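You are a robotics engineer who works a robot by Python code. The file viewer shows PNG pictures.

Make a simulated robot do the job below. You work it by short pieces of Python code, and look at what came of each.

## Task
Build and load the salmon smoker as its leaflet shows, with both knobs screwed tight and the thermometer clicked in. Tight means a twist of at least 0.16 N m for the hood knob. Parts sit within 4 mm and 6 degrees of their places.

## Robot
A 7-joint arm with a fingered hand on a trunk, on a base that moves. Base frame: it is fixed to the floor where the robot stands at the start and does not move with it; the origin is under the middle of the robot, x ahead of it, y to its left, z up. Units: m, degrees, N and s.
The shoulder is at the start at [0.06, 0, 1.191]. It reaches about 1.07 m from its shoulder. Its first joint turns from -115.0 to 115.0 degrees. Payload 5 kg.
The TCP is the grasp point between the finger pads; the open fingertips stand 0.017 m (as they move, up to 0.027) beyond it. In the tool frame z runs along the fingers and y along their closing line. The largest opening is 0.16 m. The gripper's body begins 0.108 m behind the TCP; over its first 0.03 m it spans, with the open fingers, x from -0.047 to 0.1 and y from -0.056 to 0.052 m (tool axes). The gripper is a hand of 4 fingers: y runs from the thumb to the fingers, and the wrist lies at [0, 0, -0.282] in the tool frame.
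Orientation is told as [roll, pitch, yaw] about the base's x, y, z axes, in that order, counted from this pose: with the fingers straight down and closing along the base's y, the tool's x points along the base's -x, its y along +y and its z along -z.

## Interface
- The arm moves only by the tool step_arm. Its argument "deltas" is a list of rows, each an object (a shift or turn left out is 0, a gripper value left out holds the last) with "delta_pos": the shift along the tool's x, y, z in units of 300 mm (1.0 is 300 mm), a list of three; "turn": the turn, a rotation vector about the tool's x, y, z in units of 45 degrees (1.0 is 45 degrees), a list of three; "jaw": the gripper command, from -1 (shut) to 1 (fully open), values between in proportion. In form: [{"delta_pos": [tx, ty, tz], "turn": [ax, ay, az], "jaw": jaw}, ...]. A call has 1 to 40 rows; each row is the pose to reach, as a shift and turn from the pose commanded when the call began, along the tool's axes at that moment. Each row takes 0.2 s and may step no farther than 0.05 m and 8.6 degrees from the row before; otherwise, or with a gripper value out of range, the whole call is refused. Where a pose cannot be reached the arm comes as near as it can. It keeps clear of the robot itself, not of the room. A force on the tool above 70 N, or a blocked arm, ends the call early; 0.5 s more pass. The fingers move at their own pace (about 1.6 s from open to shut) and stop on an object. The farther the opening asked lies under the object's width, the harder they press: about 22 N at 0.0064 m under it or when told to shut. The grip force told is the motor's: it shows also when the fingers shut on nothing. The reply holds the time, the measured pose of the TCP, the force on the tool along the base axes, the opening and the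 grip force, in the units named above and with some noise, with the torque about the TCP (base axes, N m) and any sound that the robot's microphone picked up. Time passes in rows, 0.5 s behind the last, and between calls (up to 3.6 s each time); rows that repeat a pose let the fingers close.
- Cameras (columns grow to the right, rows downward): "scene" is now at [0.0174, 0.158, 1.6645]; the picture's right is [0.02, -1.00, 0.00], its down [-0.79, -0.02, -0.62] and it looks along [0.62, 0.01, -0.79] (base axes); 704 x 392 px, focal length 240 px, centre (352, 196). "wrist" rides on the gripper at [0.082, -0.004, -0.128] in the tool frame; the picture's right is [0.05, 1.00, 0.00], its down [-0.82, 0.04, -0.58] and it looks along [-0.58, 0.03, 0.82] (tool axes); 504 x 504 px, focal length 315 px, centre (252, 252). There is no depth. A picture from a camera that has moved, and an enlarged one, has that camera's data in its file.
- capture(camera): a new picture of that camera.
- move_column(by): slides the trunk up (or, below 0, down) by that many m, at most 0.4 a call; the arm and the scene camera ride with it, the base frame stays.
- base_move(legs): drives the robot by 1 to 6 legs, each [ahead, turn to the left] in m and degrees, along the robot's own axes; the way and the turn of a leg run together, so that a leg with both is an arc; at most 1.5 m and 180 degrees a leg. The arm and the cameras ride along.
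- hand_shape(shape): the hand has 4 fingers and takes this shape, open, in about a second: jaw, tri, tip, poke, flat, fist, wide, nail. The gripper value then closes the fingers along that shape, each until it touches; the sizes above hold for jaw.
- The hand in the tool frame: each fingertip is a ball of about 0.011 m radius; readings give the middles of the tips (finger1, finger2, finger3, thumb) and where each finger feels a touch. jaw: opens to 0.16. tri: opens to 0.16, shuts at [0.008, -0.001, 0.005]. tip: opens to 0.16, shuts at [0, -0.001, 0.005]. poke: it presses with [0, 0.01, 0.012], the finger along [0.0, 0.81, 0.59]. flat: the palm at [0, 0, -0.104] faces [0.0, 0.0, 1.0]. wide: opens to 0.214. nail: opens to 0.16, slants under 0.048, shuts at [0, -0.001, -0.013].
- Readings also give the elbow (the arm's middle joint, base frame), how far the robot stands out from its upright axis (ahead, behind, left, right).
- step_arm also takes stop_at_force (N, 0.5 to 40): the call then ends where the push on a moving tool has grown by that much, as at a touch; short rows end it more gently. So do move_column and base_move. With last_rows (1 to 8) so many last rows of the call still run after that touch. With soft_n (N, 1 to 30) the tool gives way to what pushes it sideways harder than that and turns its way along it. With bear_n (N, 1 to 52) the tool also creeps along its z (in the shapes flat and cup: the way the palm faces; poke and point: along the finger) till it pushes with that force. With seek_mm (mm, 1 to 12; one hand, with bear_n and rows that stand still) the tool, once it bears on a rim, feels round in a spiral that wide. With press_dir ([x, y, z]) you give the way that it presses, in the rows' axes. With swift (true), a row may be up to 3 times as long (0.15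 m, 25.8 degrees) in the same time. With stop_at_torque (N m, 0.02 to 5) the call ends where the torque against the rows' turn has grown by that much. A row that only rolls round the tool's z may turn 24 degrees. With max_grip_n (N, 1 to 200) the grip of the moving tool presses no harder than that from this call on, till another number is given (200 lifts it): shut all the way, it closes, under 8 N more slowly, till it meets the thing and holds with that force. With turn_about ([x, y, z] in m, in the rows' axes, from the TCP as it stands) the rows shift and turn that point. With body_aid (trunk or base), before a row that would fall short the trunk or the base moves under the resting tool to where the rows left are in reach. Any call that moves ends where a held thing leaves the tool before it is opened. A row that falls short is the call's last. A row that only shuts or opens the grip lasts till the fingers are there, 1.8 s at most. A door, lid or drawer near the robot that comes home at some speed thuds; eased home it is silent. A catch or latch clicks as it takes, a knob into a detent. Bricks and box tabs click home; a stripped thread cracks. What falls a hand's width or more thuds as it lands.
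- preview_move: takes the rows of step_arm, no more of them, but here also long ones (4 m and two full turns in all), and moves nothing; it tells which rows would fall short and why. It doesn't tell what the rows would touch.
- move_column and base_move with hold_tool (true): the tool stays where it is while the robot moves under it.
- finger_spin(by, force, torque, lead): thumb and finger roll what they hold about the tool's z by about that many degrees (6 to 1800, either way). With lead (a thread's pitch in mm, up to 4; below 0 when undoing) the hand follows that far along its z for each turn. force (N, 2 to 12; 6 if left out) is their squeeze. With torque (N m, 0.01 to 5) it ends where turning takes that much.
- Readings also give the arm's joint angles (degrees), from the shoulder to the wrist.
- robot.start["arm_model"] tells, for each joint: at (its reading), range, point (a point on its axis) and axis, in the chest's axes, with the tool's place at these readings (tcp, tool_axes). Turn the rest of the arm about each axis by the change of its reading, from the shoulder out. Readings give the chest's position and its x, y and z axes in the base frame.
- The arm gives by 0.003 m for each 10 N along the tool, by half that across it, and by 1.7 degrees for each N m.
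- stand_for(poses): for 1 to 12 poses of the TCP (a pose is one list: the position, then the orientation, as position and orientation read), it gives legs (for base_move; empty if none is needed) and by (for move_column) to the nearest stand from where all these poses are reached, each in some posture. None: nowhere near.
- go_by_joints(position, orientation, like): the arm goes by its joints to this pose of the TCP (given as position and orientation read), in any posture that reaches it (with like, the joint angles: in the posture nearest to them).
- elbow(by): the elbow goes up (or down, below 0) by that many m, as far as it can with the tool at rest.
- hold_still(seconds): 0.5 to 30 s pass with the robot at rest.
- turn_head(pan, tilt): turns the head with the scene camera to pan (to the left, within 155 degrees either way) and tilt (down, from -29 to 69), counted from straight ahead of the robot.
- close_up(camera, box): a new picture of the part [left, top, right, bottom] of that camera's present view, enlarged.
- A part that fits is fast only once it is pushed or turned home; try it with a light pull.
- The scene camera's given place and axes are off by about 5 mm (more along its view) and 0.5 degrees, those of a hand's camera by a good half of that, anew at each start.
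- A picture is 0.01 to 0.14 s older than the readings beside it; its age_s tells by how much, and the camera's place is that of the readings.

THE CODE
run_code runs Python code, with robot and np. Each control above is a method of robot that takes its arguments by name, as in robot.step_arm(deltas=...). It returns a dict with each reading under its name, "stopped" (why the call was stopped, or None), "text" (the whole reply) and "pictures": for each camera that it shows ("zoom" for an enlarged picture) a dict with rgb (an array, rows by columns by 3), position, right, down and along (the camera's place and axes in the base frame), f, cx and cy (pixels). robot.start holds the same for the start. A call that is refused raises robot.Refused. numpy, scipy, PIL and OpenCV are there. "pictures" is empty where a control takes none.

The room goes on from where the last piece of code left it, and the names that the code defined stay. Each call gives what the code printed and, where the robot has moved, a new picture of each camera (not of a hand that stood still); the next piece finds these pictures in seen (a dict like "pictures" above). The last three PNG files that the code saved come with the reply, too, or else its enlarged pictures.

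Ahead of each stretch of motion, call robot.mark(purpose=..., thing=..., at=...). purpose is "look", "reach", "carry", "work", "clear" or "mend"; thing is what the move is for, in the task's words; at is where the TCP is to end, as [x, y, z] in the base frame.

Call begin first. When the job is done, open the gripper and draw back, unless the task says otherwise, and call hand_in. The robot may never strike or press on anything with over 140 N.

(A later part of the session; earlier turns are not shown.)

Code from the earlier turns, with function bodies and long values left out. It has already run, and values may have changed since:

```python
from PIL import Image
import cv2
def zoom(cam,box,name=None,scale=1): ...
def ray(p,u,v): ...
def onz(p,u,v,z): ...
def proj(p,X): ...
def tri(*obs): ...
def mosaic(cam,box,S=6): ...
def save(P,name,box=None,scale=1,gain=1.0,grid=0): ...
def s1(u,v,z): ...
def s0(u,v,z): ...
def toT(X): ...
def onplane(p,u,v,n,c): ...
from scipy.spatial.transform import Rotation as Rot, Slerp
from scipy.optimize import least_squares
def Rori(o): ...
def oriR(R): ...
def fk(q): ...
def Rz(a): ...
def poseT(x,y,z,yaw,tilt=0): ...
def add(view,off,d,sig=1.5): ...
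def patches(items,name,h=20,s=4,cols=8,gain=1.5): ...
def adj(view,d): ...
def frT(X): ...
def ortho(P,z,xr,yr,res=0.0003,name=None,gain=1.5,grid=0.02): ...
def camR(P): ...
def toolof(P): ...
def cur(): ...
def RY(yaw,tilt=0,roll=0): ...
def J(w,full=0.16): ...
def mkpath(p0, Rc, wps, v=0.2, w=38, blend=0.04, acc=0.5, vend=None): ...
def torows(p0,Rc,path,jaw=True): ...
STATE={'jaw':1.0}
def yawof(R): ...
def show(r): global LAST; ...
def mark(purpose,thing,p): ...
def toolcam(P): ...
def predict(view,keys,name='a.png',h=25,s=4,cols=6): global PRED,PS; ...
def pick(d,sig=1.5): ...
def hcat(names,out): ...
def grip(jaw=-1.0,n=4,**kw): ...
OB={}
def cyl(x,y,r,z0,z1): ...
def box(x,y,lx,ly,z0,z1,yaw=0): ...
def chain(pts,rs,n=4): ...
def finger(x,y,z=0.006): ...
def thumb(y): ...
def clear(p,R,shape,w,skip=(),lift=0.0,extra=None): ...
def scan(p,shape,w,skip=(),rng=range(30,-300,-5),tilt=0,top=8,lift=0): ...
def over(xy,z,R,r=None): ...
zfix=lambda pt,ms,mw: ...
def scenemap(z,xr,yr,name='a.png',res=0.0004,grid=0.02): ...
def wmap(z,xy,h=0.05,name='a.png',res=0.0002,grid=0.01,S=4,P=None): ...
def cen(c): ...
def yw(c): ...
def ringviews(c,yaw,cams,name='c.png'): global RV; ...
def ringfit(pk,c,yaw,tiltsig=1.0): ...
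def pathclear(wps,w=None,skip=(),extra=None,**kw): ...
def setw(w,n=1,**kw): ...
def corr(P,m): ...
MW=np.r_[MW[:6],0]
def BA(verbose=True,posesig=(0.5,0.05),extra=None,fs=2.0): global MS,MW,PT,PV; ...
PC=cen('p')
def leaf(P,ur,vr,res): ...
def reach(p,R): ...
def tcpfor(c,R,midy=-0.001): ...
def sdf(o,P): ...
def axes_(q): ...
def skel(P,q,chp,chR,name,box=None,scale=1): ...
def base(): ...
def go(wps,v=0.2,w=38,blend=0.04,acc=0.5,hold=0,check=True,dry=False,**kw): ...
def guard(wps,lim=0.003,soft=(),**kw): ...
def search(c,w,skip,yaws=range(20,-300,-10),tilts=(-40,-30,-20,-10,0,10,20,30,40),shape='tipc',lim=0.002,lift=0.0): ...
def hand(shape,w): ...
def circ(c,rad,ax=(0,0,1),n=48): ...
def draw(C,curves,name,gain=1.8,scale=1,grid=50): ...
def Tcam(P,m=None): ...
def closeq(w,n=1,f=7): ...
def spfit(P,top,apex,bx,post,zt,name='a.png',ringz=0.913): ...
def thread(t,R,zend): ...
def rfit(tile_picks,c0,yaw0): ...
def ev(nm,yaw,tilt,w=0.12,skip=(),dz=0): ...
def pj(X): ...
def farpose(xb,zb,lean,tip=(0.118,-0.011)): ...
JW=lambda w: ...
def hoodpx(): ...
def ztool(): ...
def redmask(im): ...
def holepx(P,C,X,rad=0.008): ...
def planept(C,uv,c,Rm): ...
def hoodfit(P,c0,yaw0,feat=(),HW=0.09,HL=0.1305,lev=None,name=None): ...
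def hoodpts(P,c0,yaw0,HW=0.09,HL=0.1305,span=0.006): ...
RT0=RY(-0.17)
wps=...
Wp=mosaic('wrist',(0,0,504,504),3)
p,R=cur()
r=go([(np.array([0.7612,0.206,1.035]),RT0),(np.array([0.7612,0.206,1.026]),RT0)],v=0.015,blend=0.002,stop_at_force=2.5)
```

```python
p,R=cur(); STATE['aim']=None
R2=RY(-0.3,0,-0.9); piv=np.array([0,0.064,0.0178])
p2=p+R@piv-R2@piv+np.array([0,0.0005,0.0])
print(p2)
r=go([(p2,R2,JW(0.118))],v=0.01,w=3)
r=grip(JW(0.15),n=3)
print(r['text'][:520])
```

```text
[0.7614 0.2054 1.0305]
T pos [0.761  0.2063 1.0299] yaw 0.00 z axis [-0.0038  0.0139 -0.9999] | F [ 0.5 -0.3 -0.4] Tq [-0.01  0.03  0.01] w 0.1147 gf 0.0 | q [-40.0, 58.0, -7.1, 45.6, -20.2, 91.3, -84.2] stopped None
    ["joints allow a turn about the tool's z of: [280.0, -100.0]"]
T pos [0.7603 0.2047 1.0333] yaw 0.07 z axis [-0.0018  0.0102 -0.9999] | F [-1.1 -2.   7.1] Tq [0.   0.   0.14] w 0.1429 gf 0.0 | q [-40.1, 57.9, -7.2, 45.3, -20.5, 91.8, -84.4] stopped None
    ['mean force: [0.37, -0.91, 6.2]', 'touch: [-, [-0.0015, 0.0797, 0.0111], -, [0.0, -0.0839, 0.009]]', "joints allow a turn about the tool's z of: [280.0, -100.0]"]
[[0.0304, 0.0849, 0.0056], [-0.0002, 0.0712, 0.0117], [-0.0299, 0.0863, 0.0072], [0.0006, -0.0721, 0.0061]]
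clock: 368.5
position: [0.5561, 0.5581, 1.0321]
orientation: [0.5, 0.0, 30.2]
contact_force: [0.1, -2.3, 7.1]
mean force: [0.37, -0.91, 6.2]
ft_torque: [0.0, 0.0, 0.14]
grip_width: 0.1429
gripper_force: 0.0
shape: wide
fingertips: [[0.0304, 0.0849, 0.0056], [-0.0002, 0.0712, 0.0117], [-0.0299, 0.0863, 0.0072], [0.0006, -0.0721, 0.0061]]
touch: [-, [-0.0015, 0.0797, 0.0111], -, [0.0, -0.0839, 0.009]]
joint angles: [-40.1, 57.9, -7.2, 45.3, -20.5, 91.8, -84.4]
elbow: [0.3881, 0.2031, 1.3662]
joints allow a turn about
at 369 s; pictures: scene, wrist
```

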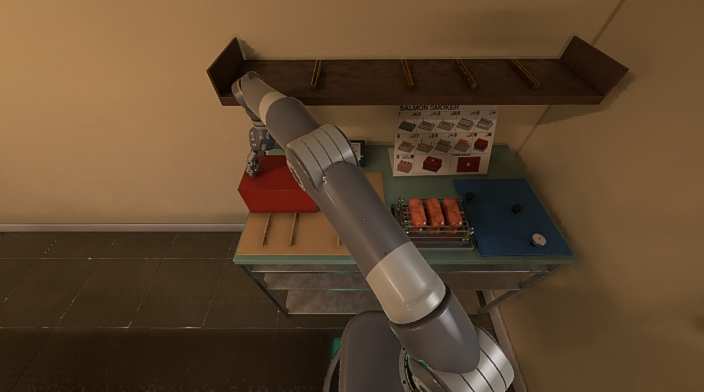

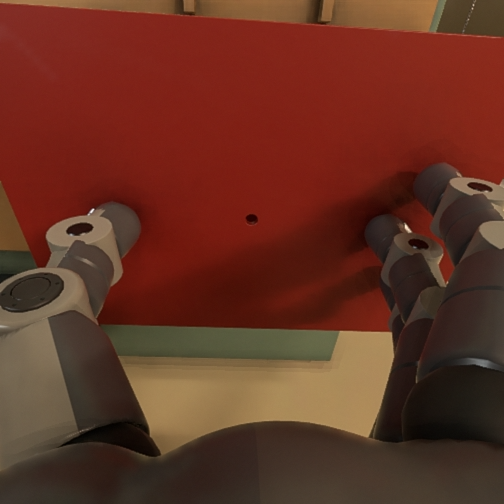

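```python
p,R=cur(); STATE['aim']=None
mark('carry','hood',np.array([PC[0],PC[1],1.03]))
Z0=mosaic('wrist',(220,190,290,250),6)
r=go([(p+np.array([0,0,0.008]),R)],v=0.01,acc=0.1,hold=3)
print(r['text'][:520])
Z1=mosaic('wrist',(220,190,290,250),6)
Image.fromarray(np.clip(np.hstack([Z0['rgb'],Z1['rgb']])*1.5,0,255).astype(np.uint8)).save('d.png')
```

```text
T pos [0.7623 0.2058 1.037 ] yaw -0.03 z axis [-0.0035  0.0108 -0.9999] | F [-0.2 -0.1  0.2] Tq [-0.09  0.02  0.02] w 0.1683 gf 1.8 | q [-40.0, 57.7, -7.2, 44.8, -20.9, 92.8, -84.7] stopped None
    ['mean force: [0.38, -0.45, 0.46]', 'touch: [-, [-0.001, 0.0869, 0.0162], -, [-0.0005, -0.0872, 0.0141]]', "joints allow a turn about the tool's z of: [280.0, -90.0]"]
clock: 371.6
position: [0.5563, 0.5577, 1.039]
orientation: [0.6, 0.3, 30.1]
contact_force: [-0.1, -0.2, 0.2]
mean force: [0.38, -0.45, 0.46]
ft_torque: [-0.09, -0.03, 0.02]
grip_width: 0.1683
gripper_force: 1.8
shape: wide
fingertips: [[0.0304, 0.0849, 0.0056], [0.0, 0.0875, 0.0051], [-0.0299, 0.0863, 0.0072], [0.0005, -0.0908, 0.003]]
touch: [-, [-0.001, 0.0869, 0.0162], -, [-0.0005, -0.0872, 0.0141]]
joint angles: [-40.0, 57.7, -7.2, 44.8, -20.9, 92.8, -84.7]
elbow: [0.386, 0.2024, 1.3653]
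joints allow a turn ab
at 372 s; pictures: scene, wrist, d.png
```

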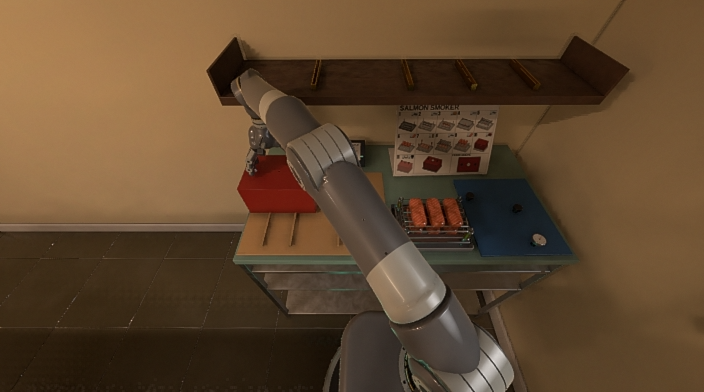

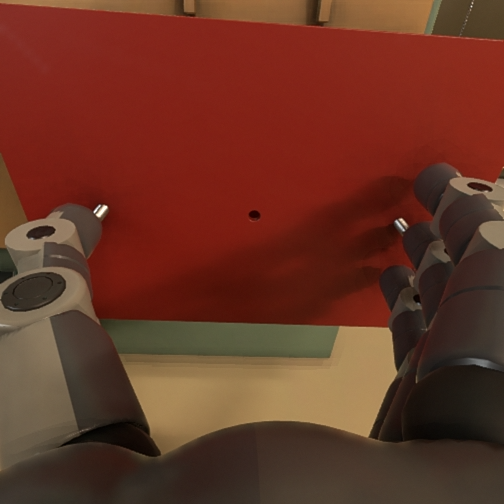

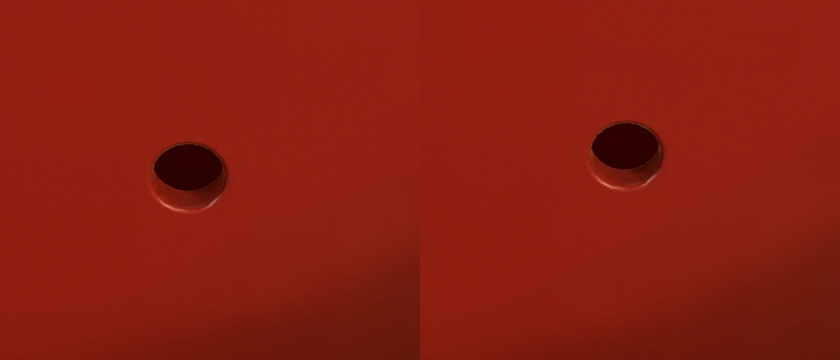

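```python
Wp=mosaic('wrist',(0,0,504,504),3)
wmap(1.014,(0.765,0.204),0.135,name='a.png',res=0.0003,P=Wp)
def lever(hc,yaw,b=0.0465,yt=-0.038,bias=0.001):
    Rm=Rz(yaw); e=hc+Rm@np.array([0,-0.1305,0])
    A=e+Rm@np.array([0,0.059,0.011]); B=e+Rm@np.array([0,-0.0105,-b])
    th=np.degrees(np.arctan2(0.011+b,0.0695))-1.3
    R=RY(-180+yaw,0,th); t=A-R@np.array([0,yt,0.004])+R[:,2]*bias
    print('tilt',round(th,1),'finger at',(R.T@(B-t)).round(4),'tcp',t.round(4),'wrist',(t-0.282*R[:,2]).round(3))
    return t,R
g,Rg=lever(np.array([0.761,0.2035,1.014]),-0.2)
print(Rg)
```

```text
tilt 38.3 finger at [-0.      0.0522  0.005 ] tcp [0.7606 0.1003 1.0038] wrist [ 0.76  -0.074  1.225]
[[ 1.     -0.0027  0.0022]
 [-0.0035 -0.7847  0.6198]
 [ 0.     -0.6198 -0.7848]]
at 372 s; pictures: a.png
```

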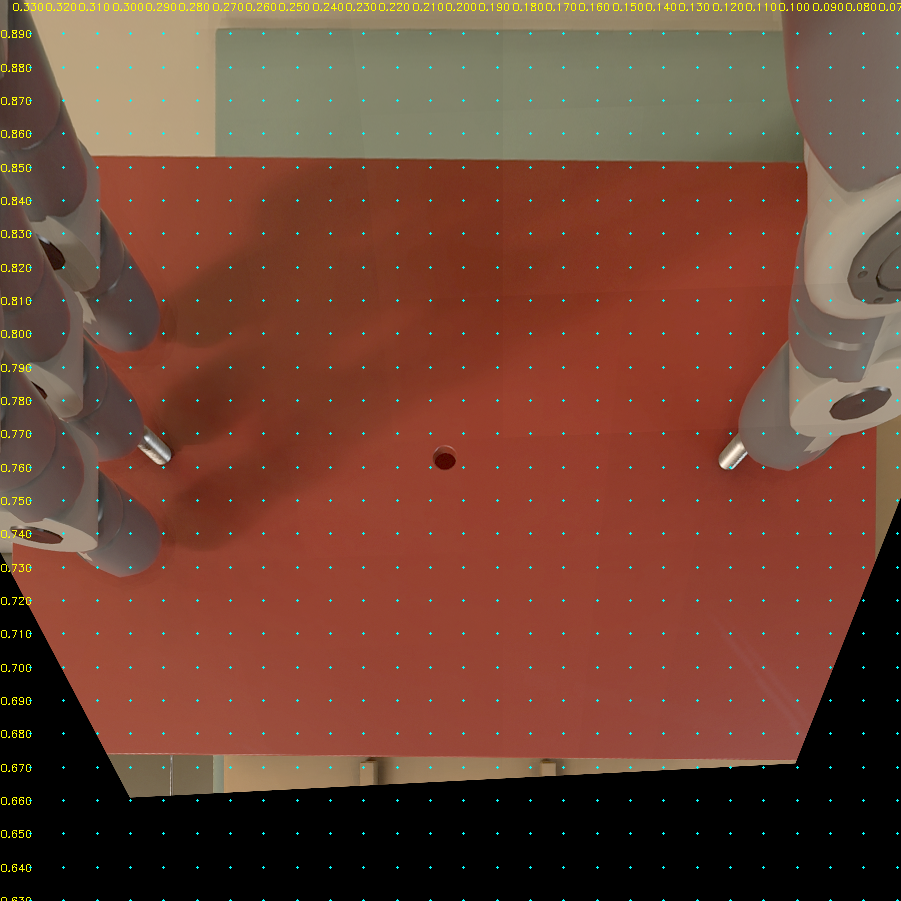

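```python
HC=np.array([0.7628,0.2058,1.0137]); HYAW=-0.55
OB['hood']=box(HC[0],HC[1],0.09,0.1305,0.867,HC[2],HYAW)
OB['stud1']=cyl(HC[0],HC[1]+0.085,0.003,1.01,1.0265); OB['stud2']=cyl(HC[0]-0.0008,HC[1]-0.085,0.003,1.01,1.0265)
g,Rg=lever(HC,HYAW)
p,R=cur(); STATE['aim']=None
pre=g-0.02*Rg[:,2]
wps=[(p+[-0.002,0,0.016],R,JW(0.15)),(np.array([0.745,0.15,1.06]),RY(-90,0,4),JW(0.105)),(np.array([0.755,0.075,1.052]),RY(-172,0,28),JW(0.096)),(pre,Rg,JW(0.096))]
print(pathclear(wps,skip=['plate','rack1','stud1'],blend=0.012))
for t_,R_,_ in wps: print('cam',(t_+R_@np.array([0.085,0,-0.13])).round(3),'back',(t_+R_@np.array([0,0,-0.167])).round(3),'wrist',(t_+R_@np.array([0,0,-0.282])).round(3))
print(clear(g,Rg,'jaw',0.096))
go(wps,v=0.12,w=42,blend=0.012,dry=True)
```

```text
tilt 38.3 finger at [-0.      0.0522  0.005 ] tcp [0.7618 0.1026 1.0035] wrist [ 0.76  -0.072  1.225]
[(-0.0229, 'shelf', array([0.75 , 0.11 , 1.056]))]
cam [0.676 0.204 1.183] back [0.761 0.204 1.22 ] wrist [0.761 0.203 1.335]
cam [0.754 0.235 1.19 ] back [0.757 0.15  1.227] wrist [0.765 0.15  1.341]
cam [0.848 0.026 1.167] back [ 0.766 -0.003  1.199] wrist [ 0.773 -0.056  1.301]
cam [0.846 0.009 1.121] back [ 0.761 -0.013  1.15 ] wrist [ 0.76  -0.085  1.24 ]
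(0.0119, 'hood')
26 would fall short: row 26 (row 26: joint 7 at its end (1 is at the shoulder); short by 0.001 m and 44.0 degrees; another posture of the arm reaches the last pose; with body_aid the robot looks for a place from which the rows are in reach)
fingertips at the last pose, as now bent (base frame): [[0.671, 0.419, 0.962], [0.646, 0.401, 0.961], [0.619, 0.389, 0.96], [0.578, 0.522, 1.074]]
at 372 s; pictures: scene, wrist
```

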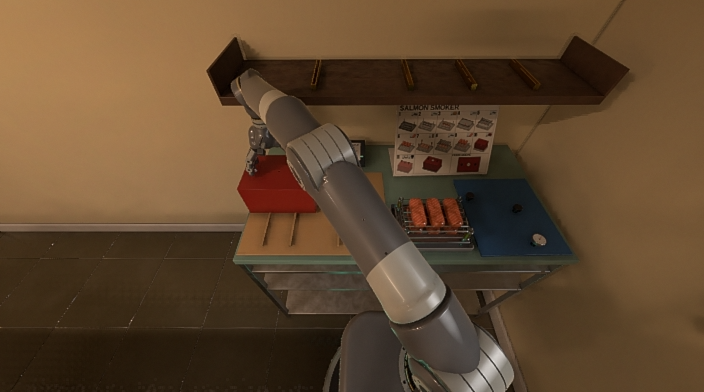

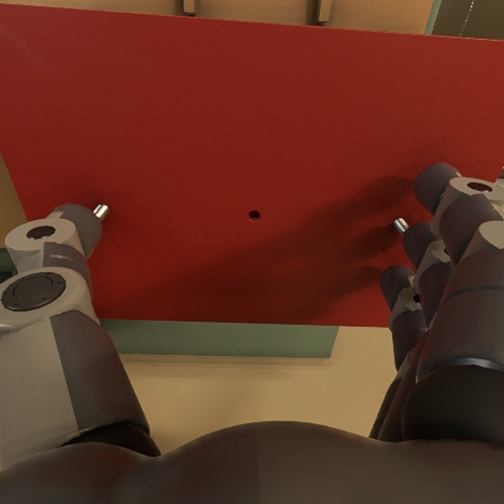

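```python
_torows=torows
def torows(*a,**k):
    rows=_torows(*a,**k); prev=np.zeros(3)
    for row in rows:
        v=np.array(row.get('turn',[0,0,0]),float); n=np.linalg.norm(v)
        if n>1e-6:
            v2=v-8.0*v/n
            if np.linalg.norm(v2-prev)<np.linalg.norm(v-prev): v=v2; row['turn']=[float(x) for x in v]
        prev=v
    return rows
RX=lambda a: Rot.from_euler('x',a,degrees=True).as_matrix()
print(RX(38.3)@RY(-180.55), Rg)
wps=[(p+[-0.003,0,0.016],R,JW(0.15)),(np.array([0.74,0.155,1.06]),RX(8)@RY(-90),JW(0.105)),(np.array([0.75,0.085,1.05]),RX(30)@RY(-168),JW(0.096)),(pre,Rg,JW(0.096))]
print(pathclear(wps,skip=['plate','rack1','stud1'],blend=0.012))
for t_,R_,_ in wps: print('cam',(t_+R_@np.array([0.085,0,-0.13])).round(3),'back',(t_+R_@np.array([0,0,-0.167])).round(3),'wrist',(t_+R_@np.array([0,0,-0.282])).round(3))
go(wps,v=0.12,w=42,blend=0.012,dry=True)
```

```text
[[ 1.     -0.0096  0.    ]
 [-0.0075 -0.7847  0.6198]
 [-0.0059 -0.6198 -0.7848]] [[ 1.     -0.0075  0.0059]
 [-0.0096 -0.7847  0.6198]
 [ 0.     -0.6198 -0.7848]]
[(-0.0016, 'shelf', array([0.759, 0.203, 1.051])), (0.0248, 'hood', array([0.742, 0.158, 1.059]))]
cam [0.675 0.204 1.183] back [0.76  0.204 1.22 ] wrist [0.76  0.203 1.335]
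cam [0.74  0.221 1.201] back [0.74  0.132 1.225] wrist [0.74  0.116 1.339]
cam [0.833 0.035 1.171] back [0.75  0.002 1.195] wrist [ 0.75  -0.056  1.294]
cam [0.846 0.009 1.121] back [ 0.761 -0.013  1.15 ] wrist [ 0.76  -0.085  1.24 ]
26 every row is in reach
fingertips at the last pose, as now bent (base frame): [[0.671, 0.419, 0.962], [0.646, 0.401, 0.961], [0.619, 0.389, 0.96], [0.578, 0.522, 1.074]]
at 372 s; pictures: scene, wrist
```

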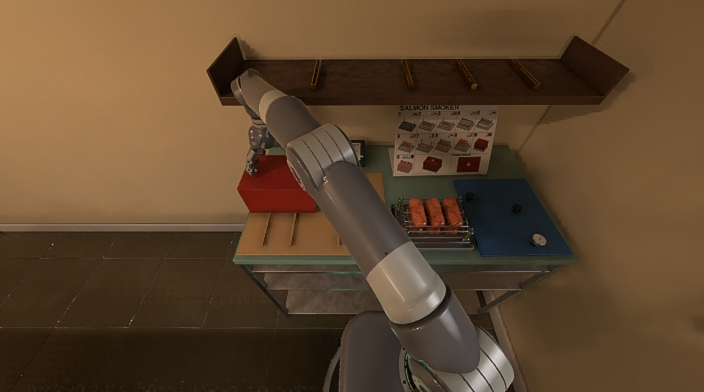

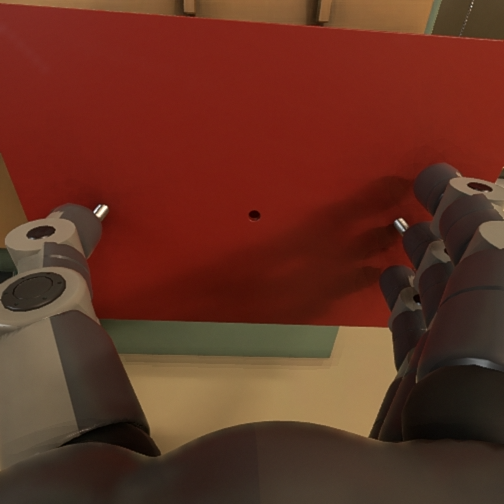

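```python
def shelfgap(t,R):
    pts=[((0,0,-0.282),0.055),((0,0,-0.235),0.047),((0,0,-0.19),0.047),((0.075,0,-0.135),0.028)]+[((sx*0.035,sy*0.04,-0.15),0.02) for sx in (-1,1) for sy in (-1,1)]
    o=[]
    for q_,rr_ in pts:
        w=t+R@np.array(q_); o.append(np.hypot(max(0.83-w[0],0),max(1.232-w[2],w[2]-1.263,0))-rr_)
    return min(o)
def pathposes(wps,**k):
    p0,R0=cur(); out=mkpath(p0,R0,wps,k.get('v',0.12),k.get('w',42),k.get('blend',0.012),0.5)
    return out
wps=[(p+[-0.008,0,0.016],RY(-0.03,-1,-0.6),JW(0.15)),(np.array([0.738,0.185,1.058]),RX(3)@RY(-45),JW(0.125)),(np.array([0.735,0.155,1.06]),RX(8)@RY(-90),JW(0.105)),(np.array([0.74,0.12,1.058]),RX(19)@RY(-135),JW(0.1)),(np.array([0.752,0.088,1.045]),RX(32)@RY(-172),JW(0.096)),(pre,Rg,JW(0.096))]
pp=pathposes(wps); print(type(pp),len(pp),type(pp[0]),len(pp[0]))
print([round(shelfgap(a[0],a[1]),3) for a in pp])
print(pathclear(wps,skip=['plate','rack1','stud1','shelf'],blend=0.012))
```

```text
<class 'list'> 26 <class 'tuple'> 3
[np.float64(0.023), np.float64(0.033), np.float64(0.029), np.float64(0.026), np.float64(0.025), np.float64(0.024), np.float64(0.024), np.float64(0.025), np.float64(0.026), np.float64(0.028), np.float64(0.032), np.float64(0.036), np.float64(0.038), np.float64(0.032), np.float64(0.028), np.float64(0.026), np.float64(0.026), np.float64(0.022), np.float64(0.018), np.float64(0.016), np.float64(0.019), np.float64(0.026), np.float64(0.026), np.float64(0.019), np.float64(0.016), np.float64(0.015)]
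[(0.0002, 'stud2', array([0.759, 0.206, 1.044])), (0.0253, 'hood', array([0.749, 0.199, 1.055]))]
at 372 s; pictures: none, as the robot has not moved
```

```python
mark('mend','hood',g)
r=go(wps,v=0.12,w=42,blend=0.012,hold=1)
print(r['fingertips'],r['grip_width'],toT(np.array(r['position'])))
Wp=mosaic('wrist',(0,0,504,504),3)
wmap(1.0137,(0.765,0.14),0.1,name='a.png',res=0.00025,P=Wp)
Image.fromarray(np.clip(Wp['rgb'][:1250]*1.6,0,255).astype(np.uint8)).save('d.png')
```

```text
T pos [0.7621 0.0898 1.0193] yaw -180.51 z axis [ 0.0008  0.6217 -0.7833] | F [ 0.9 -0.4 -1.1] Tq [-0.03 -0.01  0.01] w 0.096 gf 0.0 | q [-34.5, 45.0, -28.6, 87.2, 46.9, 76.1, 42.5] stopped None
    ["joints allow a turn about the tool's z of: [150.0, -290.0]"]
[[0.0294, 0.0586, 0.0058], [0.0008, 0.0588, 0.006], [-0.0299, 0.0589, 0.0056], [0.0001, -0.0608, 0.0037]] 0.096 [0.7622 0.0908 1.0188]
at 377 s; pictures: scene, wrist, a.png, d.png
```

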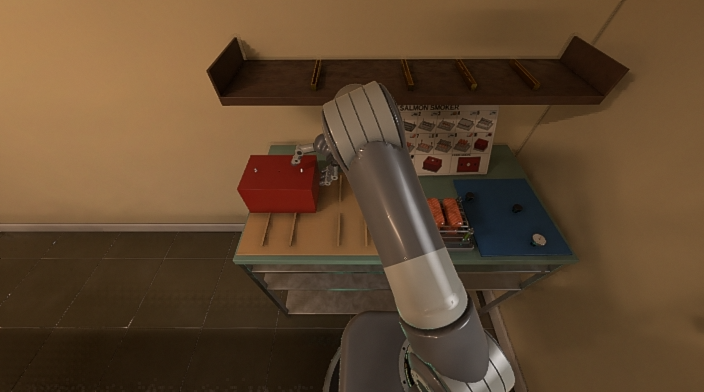

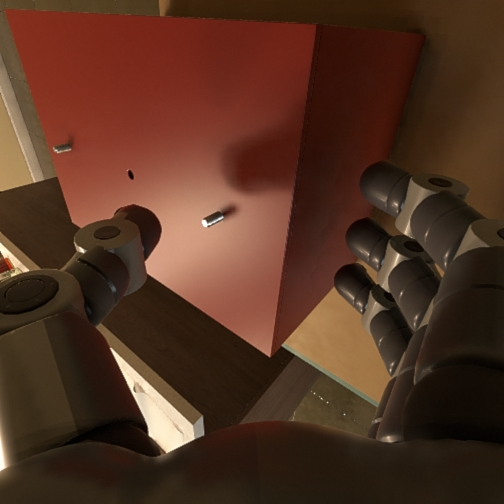

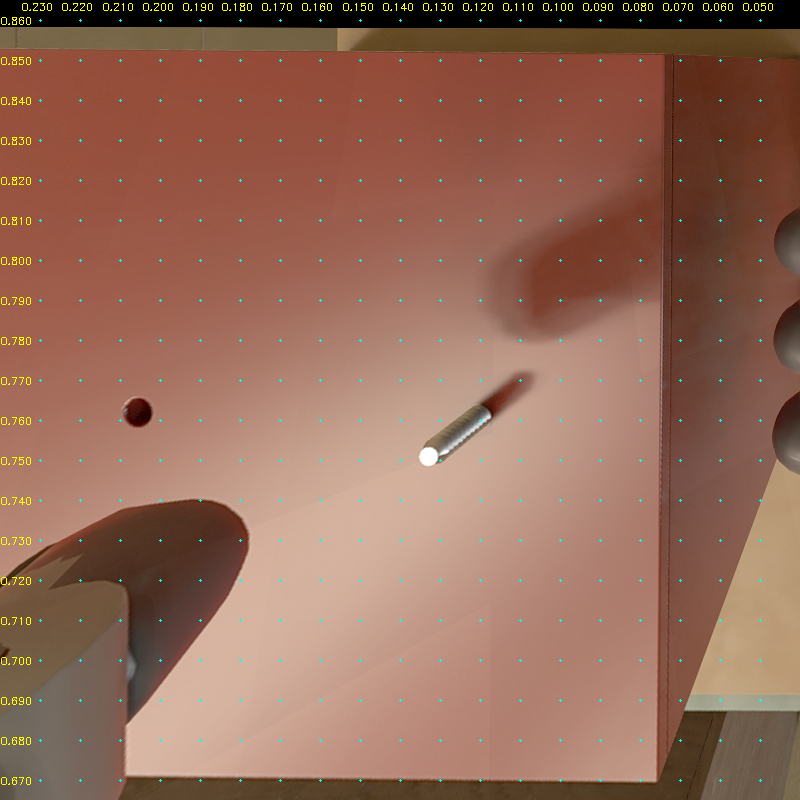

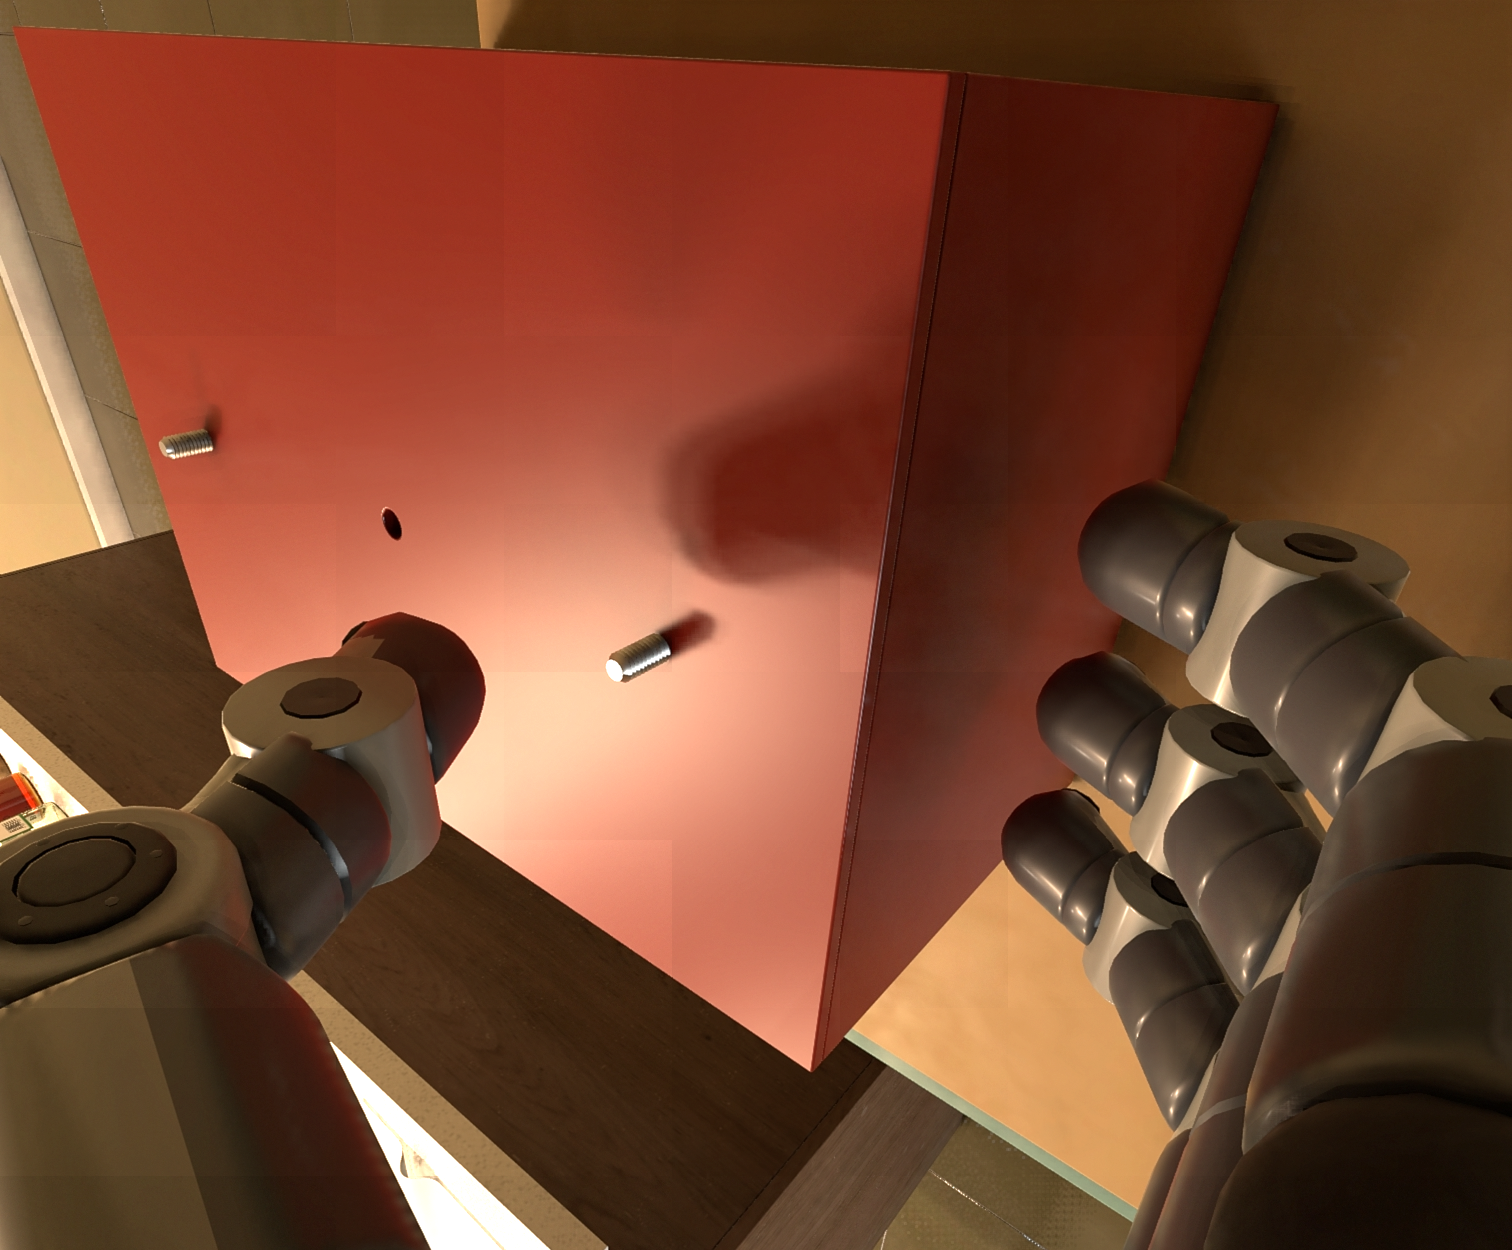

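```python
HP={'BL':(0.09,0.1305,0),'BR':(0.09,-0.1305,0),'FR':(-0.09,-0.1305,0),'FL':(-0.09,0.1305,0),'bBR':(0.09,-0.1305,-0.146),'hole':(0,0,0),'sR':(0,-0.085,0.0127),'sL':(0,0.085,0.0127),'bFR':(-0.09,-0.1305,-0.146),'bFL':(-0.09,0.1305,-0.146),'bBL':(0.09,0.1305,-0.146)}
def hR(x): return Rot.from_euler('xyz',[x[4],x[5],x[3]],degrees=True).as_matrix()
def hpnp(P,pk,x0,M=None,quiet=False):
    C=corr(P,MW if M is None else M)
    def fun(x): return np.concatenate([np.array(proj(C,frT(x[:3]+hR(x)@np.array(HP[k]))))[:2]-uv for k,uv in pk.items()])
    s=least_squares(fun,np.array(x0,float),x_scale=[1e-3]*3+[1]*3)
    if not quiet: print('hood',s.x.round(4),'res',dict(zip(pk,s.fun.reshape(-1,2).round(1).tolist())))
    return s.x
pk={'BL':(14,28),'BR':(947,72),'FR':(811,1071),'FL':(216,664),'bBR':(1278,103),'sR':(614,669),'sL':(164,446),'hole':(391,523)}
xh=hpnp(Wp,pk,[*HC,HYAW,0,0])
p,R=cur()
print('stud tip in tool',R.T@(xh[:3]+hR(xh)@np.array(HP['sR'])-p))
```

```text
hood [ 0.7624  0.2053  1.0136 -0.3999 -0.1452  0.1145] res {'BL': [-0.9, -0.4], 'BR': [0.7, 0.0], 'FR': [0.8, -2.1], 'FL': [1.3, 0.4], 'bBR': [1.6, 1.7], 'sR': [-3.6, -1.0], 'sL': [-1.2, 2.8], 'hole': [1.6, -0.7]}
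stud tip in tool [-0.0005 -0.0284  0.0133]
at 377 s; pictures: none, as the robot has not moved
```

```python
HC=xh[:3].copy(); HYAW=xh[3]
g,Rg=lever(HC,HYAW)
r=go([(g,Rg,JW(0.096))],v=0.03,hold=1)
Wp=mosaic('wrist',(0,0,504,504),3)
p,R=cur(); print('err in tool',R.T@(g-p))
Image.fromarray(np.clip(Wp['rgb'][:1250]*1.6,0,255).astype(np.uint8)).save('d.png')
```

```text
tilt 38.3 finger at [0.     0.0522 0.005 ] tcp [0.7617 0.1021 1.0034] wrist [ 0.76  -0.073  1.225]
T pos [0.7607 0.1028 1.0031] yaw -180.37 z axis [ 0.0023  0.6227 -0.7824] | F [-0.8  0.  -0.1] Tq [-0.01  0.02  0.01] w 0.096 gf 0.1 | q [-35.1, 46.4, -27.8, 87.1, 48.7, 74.3, 42.6] stopped None
    ["joints allow a turn about the tool's z of: [140.0, -290.0]"]
err in tool [ 0.001   0.0003 -0.0007]
at 379 s; pictures: scene, wrist, d.png
```

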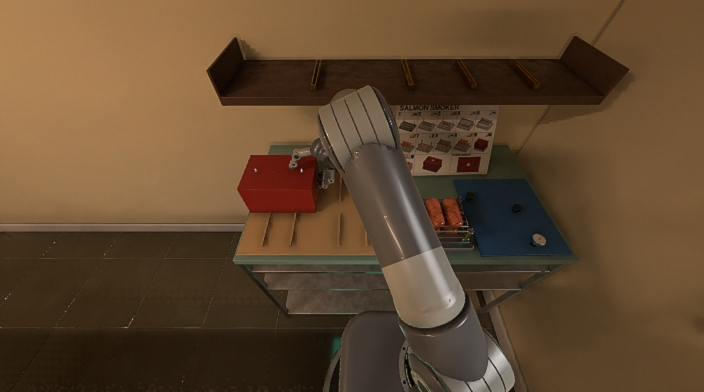

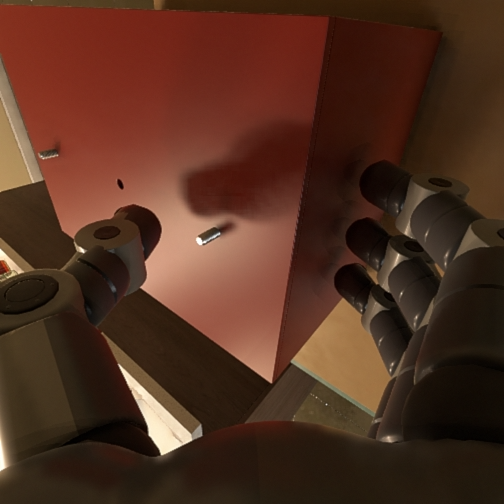

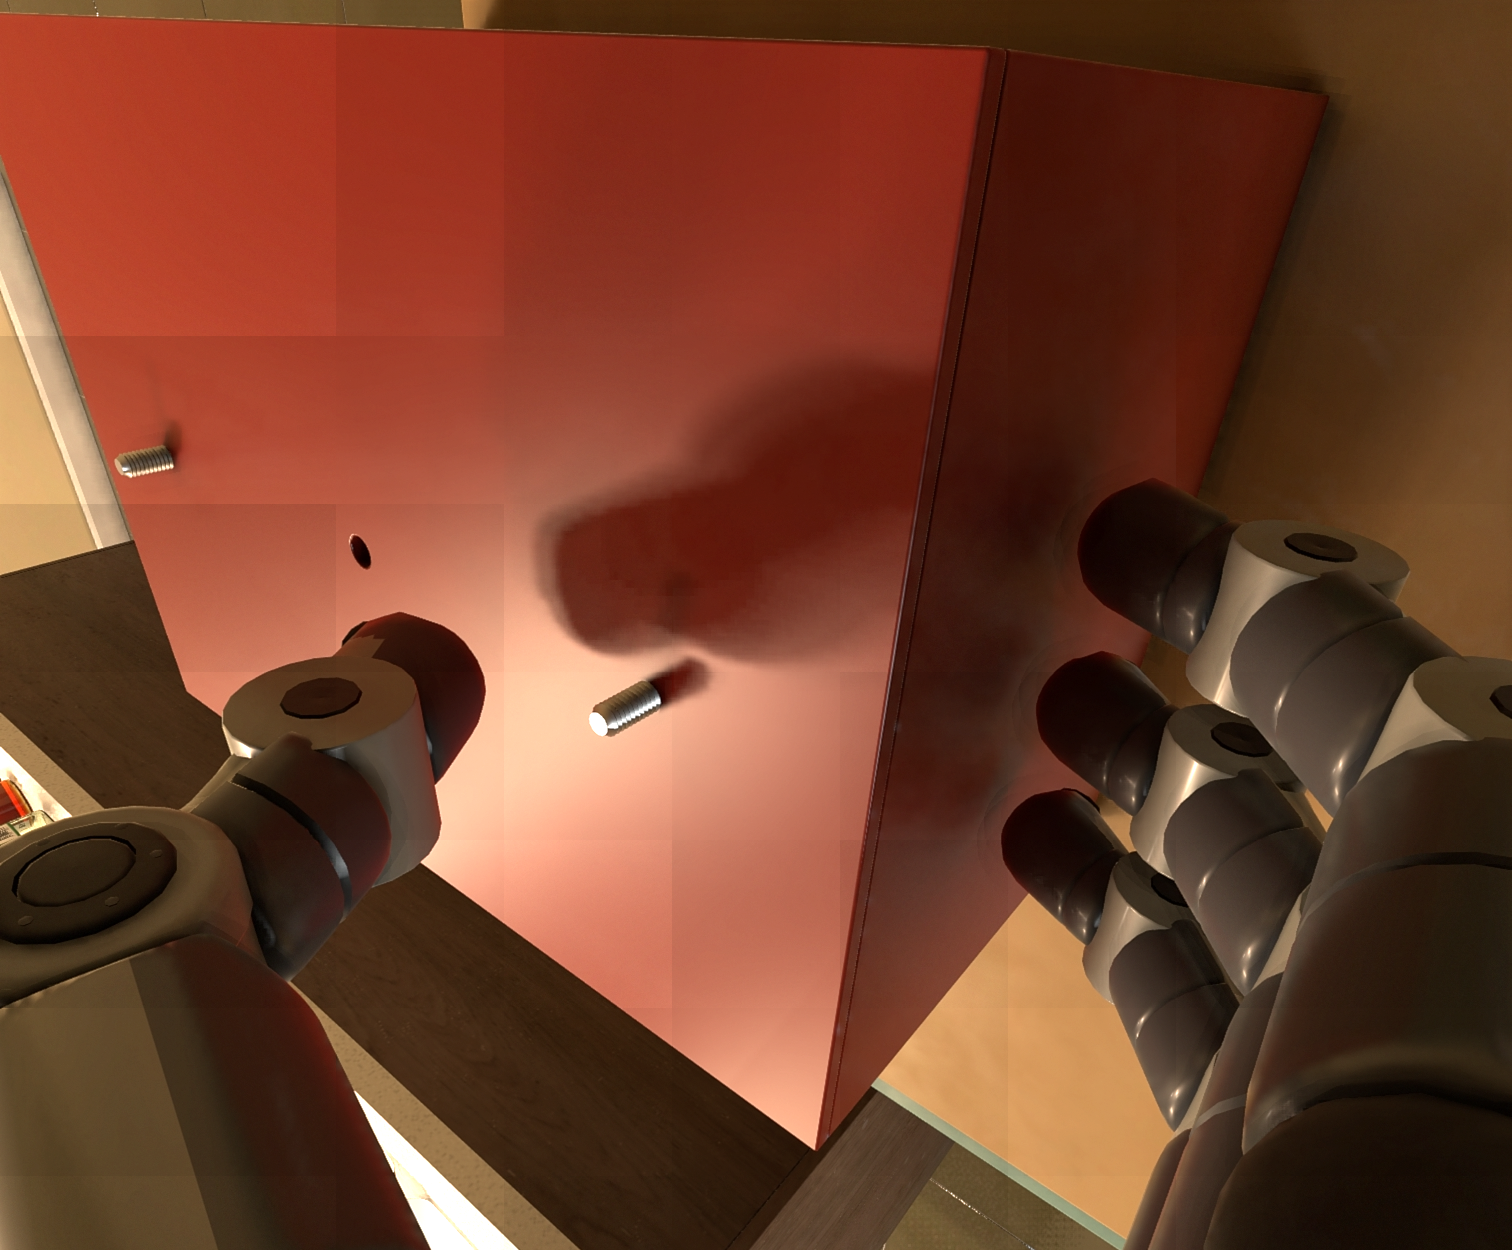

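```python
pk={'BR':(988,48),'FR':(817,1150),'FL':(186,691),'bBR':(1328,96),'sR':(598,723),'sL':(120,464),'hole':(360,551)}
xh=hpnp(Wp,pk,xh); Wg0=Wp
def intool(xh,loc): 
    p,R=cur(); return R.T@(xh[:3]+hR(xh)@np.array(loc)-p)
print('stud tip',intool(xh,HP['sR']),'A',intool(xh,(0,-0.1305+0.059,0.011)),'B',intool(xh,(0,-0.141,-0.0465)))
C=corr(Wp,MW); p,R=cur()
print('thumb centre px',proj(C,frT(p+R@np.array([0,-0.0608,0.0037]))),'finger2',proj(C,frT(p+R@np.array([0,0.0588,0.006]))))
print('stud by its own px',R.T@(xh[:3]+hR(xh)@(planept(C,(598,723),xh[:3]+hR(xh)[:,2]*0.0127,hR(xh))+[0,0,0.0127])-p))
```

```text
hood [ 0.7625  0.2055  1.0136 -0.4071  0.0257  0.0221] res {'BR': [0.8, 0.1], 'FR': [0.5, -1.6], 'FL': [0.7, -0.7], 'bBR': [1.3, 0.9], 'sR': [-3.0, -1.2], 'sL': [-1.9, 3.4], 'hole': [1.4, -0.6]}
stud tip [ 0.0011 -0.0284 -0.0071] A [ 0.0011 -0.0379  0.0026] B [0.0011 0.0523 0.0044]
thumb centre px [414.6851 685.165 ] finger2 [1095.888   706.6491]
stud by its own px [ 0.0012 -0.0278 -0.0076]
at 379 s; pictures: none, as the robot has not moved
```

```python
rows=[{'delta_pos':[0.001/0.3,0,0],'turn':[0,0,0],'jaw':JW(0.096)}]+[{'delta_pos':[0.001/0.3,0,0],'turn':[0,0,0],'jaw':JW(0.045)}]*6
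r=robot.step_arm(deltas=rows,max_grip_n=200); STATE['jaw']=JW(0.045); STATE['aim']=None
show(r); print(r['text'][:560])
Wp=mosaic('wrist',(0,0,504,504),3)
Image.fromarray(np.clip(Wp['rgb'][:1250]*1.6,0,255).astype(np.uint8)).save('d.png')
```

```text
T pos [0.7611 0.1009 1.0021] yaw -180.46 z axis [ 0.0016  0.608  -0.7939] | F [-0.8  0.7 -0.5] Tq [-0.6   0.01 -0.02] w 0.0612 gf 22.3 | q [-35.7, 46.5, -28.4, 86.6, 47.9, 74.0, 43.8] stopped None
    ['mean force: [-0.25, -0.3, 0.2]', 'touch: [[0.0303, 0.0379, 0.011], [0.0002, 0.0379, 0.0107], [-0.0298, 0.0384, 0.011], [-0.0005, -0.0319, -0.0003]]', "joints allow a turn about the tool's z of: [140.0, -290.0]"]
clock: 381.2
position: [0.6082, 0.4704, 1.0034]
orientation: [-37.5, -0.3, -150.2]
contact_force: [-1.0, 0.2, -0.5]
mean force: [-0.25, -0.3, 0.2]
ft_torque: [-0.52, -0.29, -0.02]
grip_width: 0.0612
gripper_force: 22.3
shape: wide
fingertips: [[0.0313, 0.0449, 0.006], [0.0005, 0.0443, 0.0061], [-0.0305, 0.0439, 0.006], [0.0006, -0.0402, 0.0037]]
touch: [[0.0303, 0.0379, 0.011], [0.0002, 0.0379, 0.0107], [-0.0298, 0.0384, 0.011], [-0.0005, -0.0319, -0.0003]]
joint angles: [-35.7, 46.5, -28.4, 86.6, 47.9, 74.0, 43.8]
elbow: [0.4031, 0.1505, 1.4299]
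joints
at 381 s; pictures: scene, wrist, d.png
```

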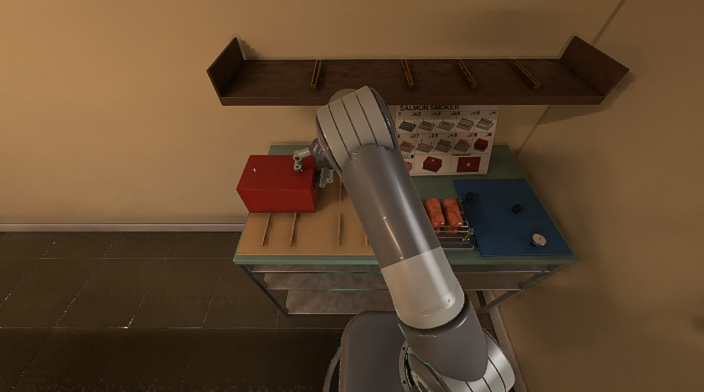

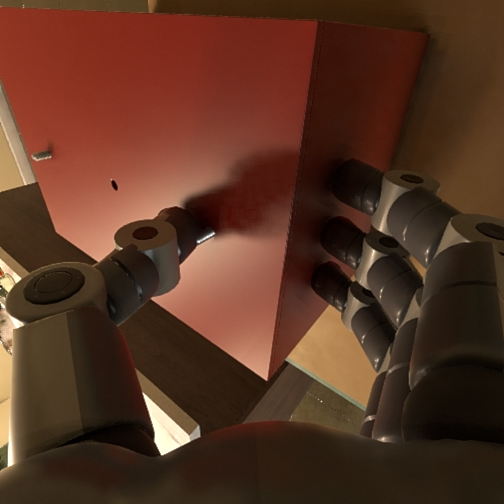

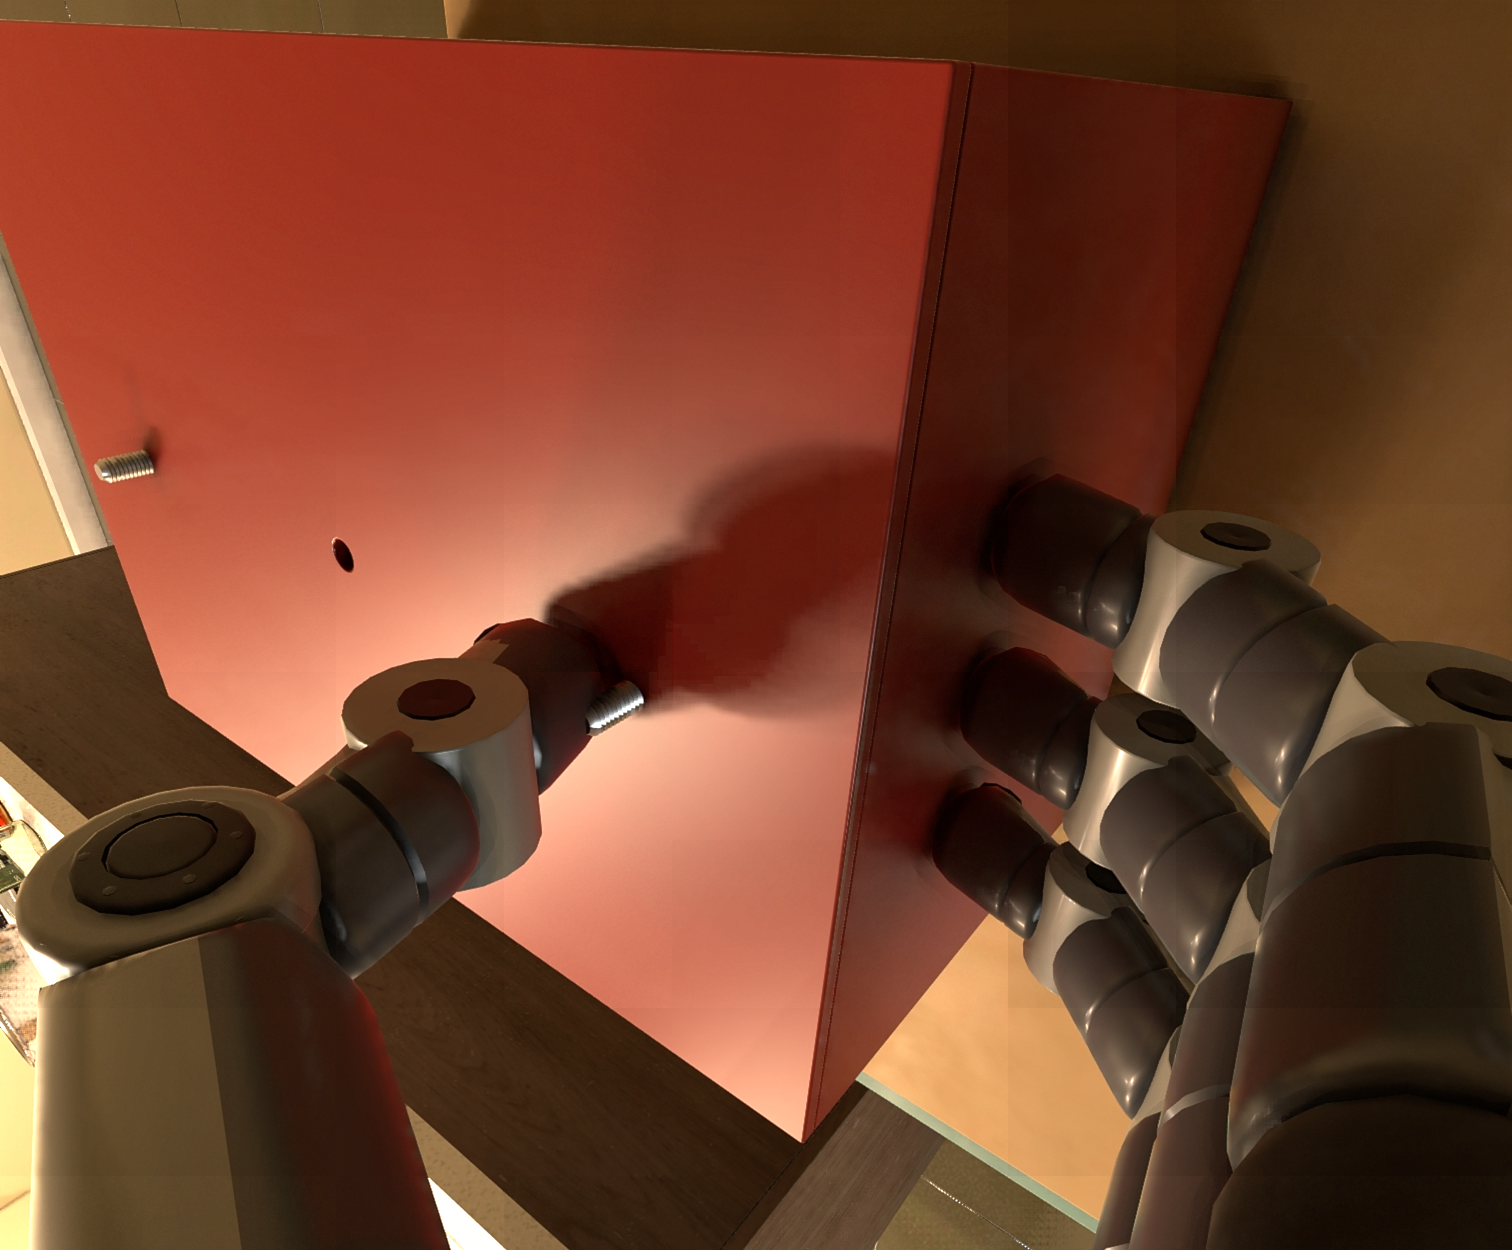

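```python
pk={'BR':(954,62),'FR':(804,1142),'FL':(169,697),'bBR':(1291,101),'sL':(100,469),'hole':(343,555)}
xh=hpnp(Wp,pk,xh); Wg1=Wp; pk1=dict(pk)
def rel(xh):
    p,R=cur(); return R.T@(xh[:3]-p), R.T@hR(xh)
rel1=rel(xh)
p,R=cur(); STATE['aim']=None
mark('carry','hood',np.array([PC[0],PC[1]-0.103,1.002]))
r=go([(p+np.array([0,0,0.008]),R)],v=0.01,acc=0.1,hold=3)
print(r['text'][:520])
def track(Pold,Pnew,pk,h=22,s=45):
    out={}
    A=cv2.cvtColor(Pold['rgb'],cv2.COLOR_RGB2LAB).astype(np.float32); B=cv2.cvtColor(Pnew['rgb'],cv2.COLOR_RGB2LAB).astype(np.float32)
    for k,(u,v) in pk.items():
        u0,v0=int(round(u)),int(round(v)); t=A[max(v0-h,0):v0+h,max(u0-h,0):u0+h]
        x0,y0=max(u0-h-s,0),max(v0-h-s,0); m=cv2.matchTemplate(B[y0:v0+h+s,x0:u0+h+s],t,cv2.TM_CCOEFF_NORMED)
        _,mx,_,loc=cv2.minMaxLoc(m); out[k]=(u+loc[0]+x0-max(u0-h,0),v+loc[1]+y0-max(v0-h,0)); print(k,round(mx,2),np.array(out[k])-(u,v),end='; ')
    print(); return out
Wp=mosaic('wrist',(0,0,504,504),3)
pk=track(Wg1,Wp,pk1); xh=hpnp(Wp,pk,xh)
```

```text
hood [ 0.7618  0.2075  1.0128 -0.3823  0.0231  0.1211] res {'BR': [-0.5, -0.5], 'FR': [-0.1, -1.5], 'FL': [-0.0, -1.7], 'bBR': [1.7, 1.4], 'sL': [-2.0, 3.8], 'hole': [1.1, -1.1]}
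T pos [0.7618 0.099  1.017 ] yaw -180.40 z axis [ 0.0094  0.6259 -0.7799] | F [ 0.2 -5.5  7.1] Tq [ 0.23 -0.    0.02] w 0.0438 gf 2.2 | q [-35.1, 45.3, -28.2, 87.1, 48.1, 74.8, 43.1] stopped None
    ['mean force: [2.05, -3.96, 6.98]', 'touch: [-, [-0.0003, 0.026, 0.0125], [-0.0304, 0.0267, 0.0122], [-0.0015, -0.029, 0.0139]]', "joints allow a turn about the tool's z of: [140.0, -290.0]"]
clock: 383.3
position: [0.6114, 0.4675, 1.0176]
orientation: [-38.9, 0.4, -150.5]
contact_force: [2.9, -4.7, 7.1]
mean force: [2.05, -3.96, 6.98]
ft_torque: [0.2, 0.11, 0.02]
grip_width: 0.0438
gripper_force: 2.2
shape: wide
fingertips: [[0.0294, 0.0338, 0.0062], [-0.0002, 0.0338, 0.0062], [-0.03, 0.0344, 0.0059], [0.0003, -0.0284, 0.0022]]
touch: [-, [-0.0003, 0.026, 0.0125], [-0.0304, 0.0267, 0.0122], [-0.0015, -0.029, 0.0139]]
joint angles: [-35.1, 45.3, -28.2, 87.1, 48.1, 74.8, 43.1]
elbow: [0.4033, 0.1417, 1.4
BR 0.96 [-30  17]; FR 0.41 [-45  -2]; FL 0.99 [ 44 -26]; bBR 0.97 [-26  12]; sL 0.27 [-12 -45]; hole 0.95 [ 40 -26]; 
hood [ 0.7643  0.2126  1.0237 -1.7549 -0.6346  0.5913] res {'BR': [-4.8, -1.7], 'FR': [11.6, -23.2], 'FL': [-31.7, -5.4], 'bBR': [22.3, 10.5], 'sL': [31.3, 21.1], 'hole': [-32.7, 1.9]}
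at 383 s; pictures: scene, wrist, 2030_zoom.png, 2031_zoom.png, 2032_zoom.png
```

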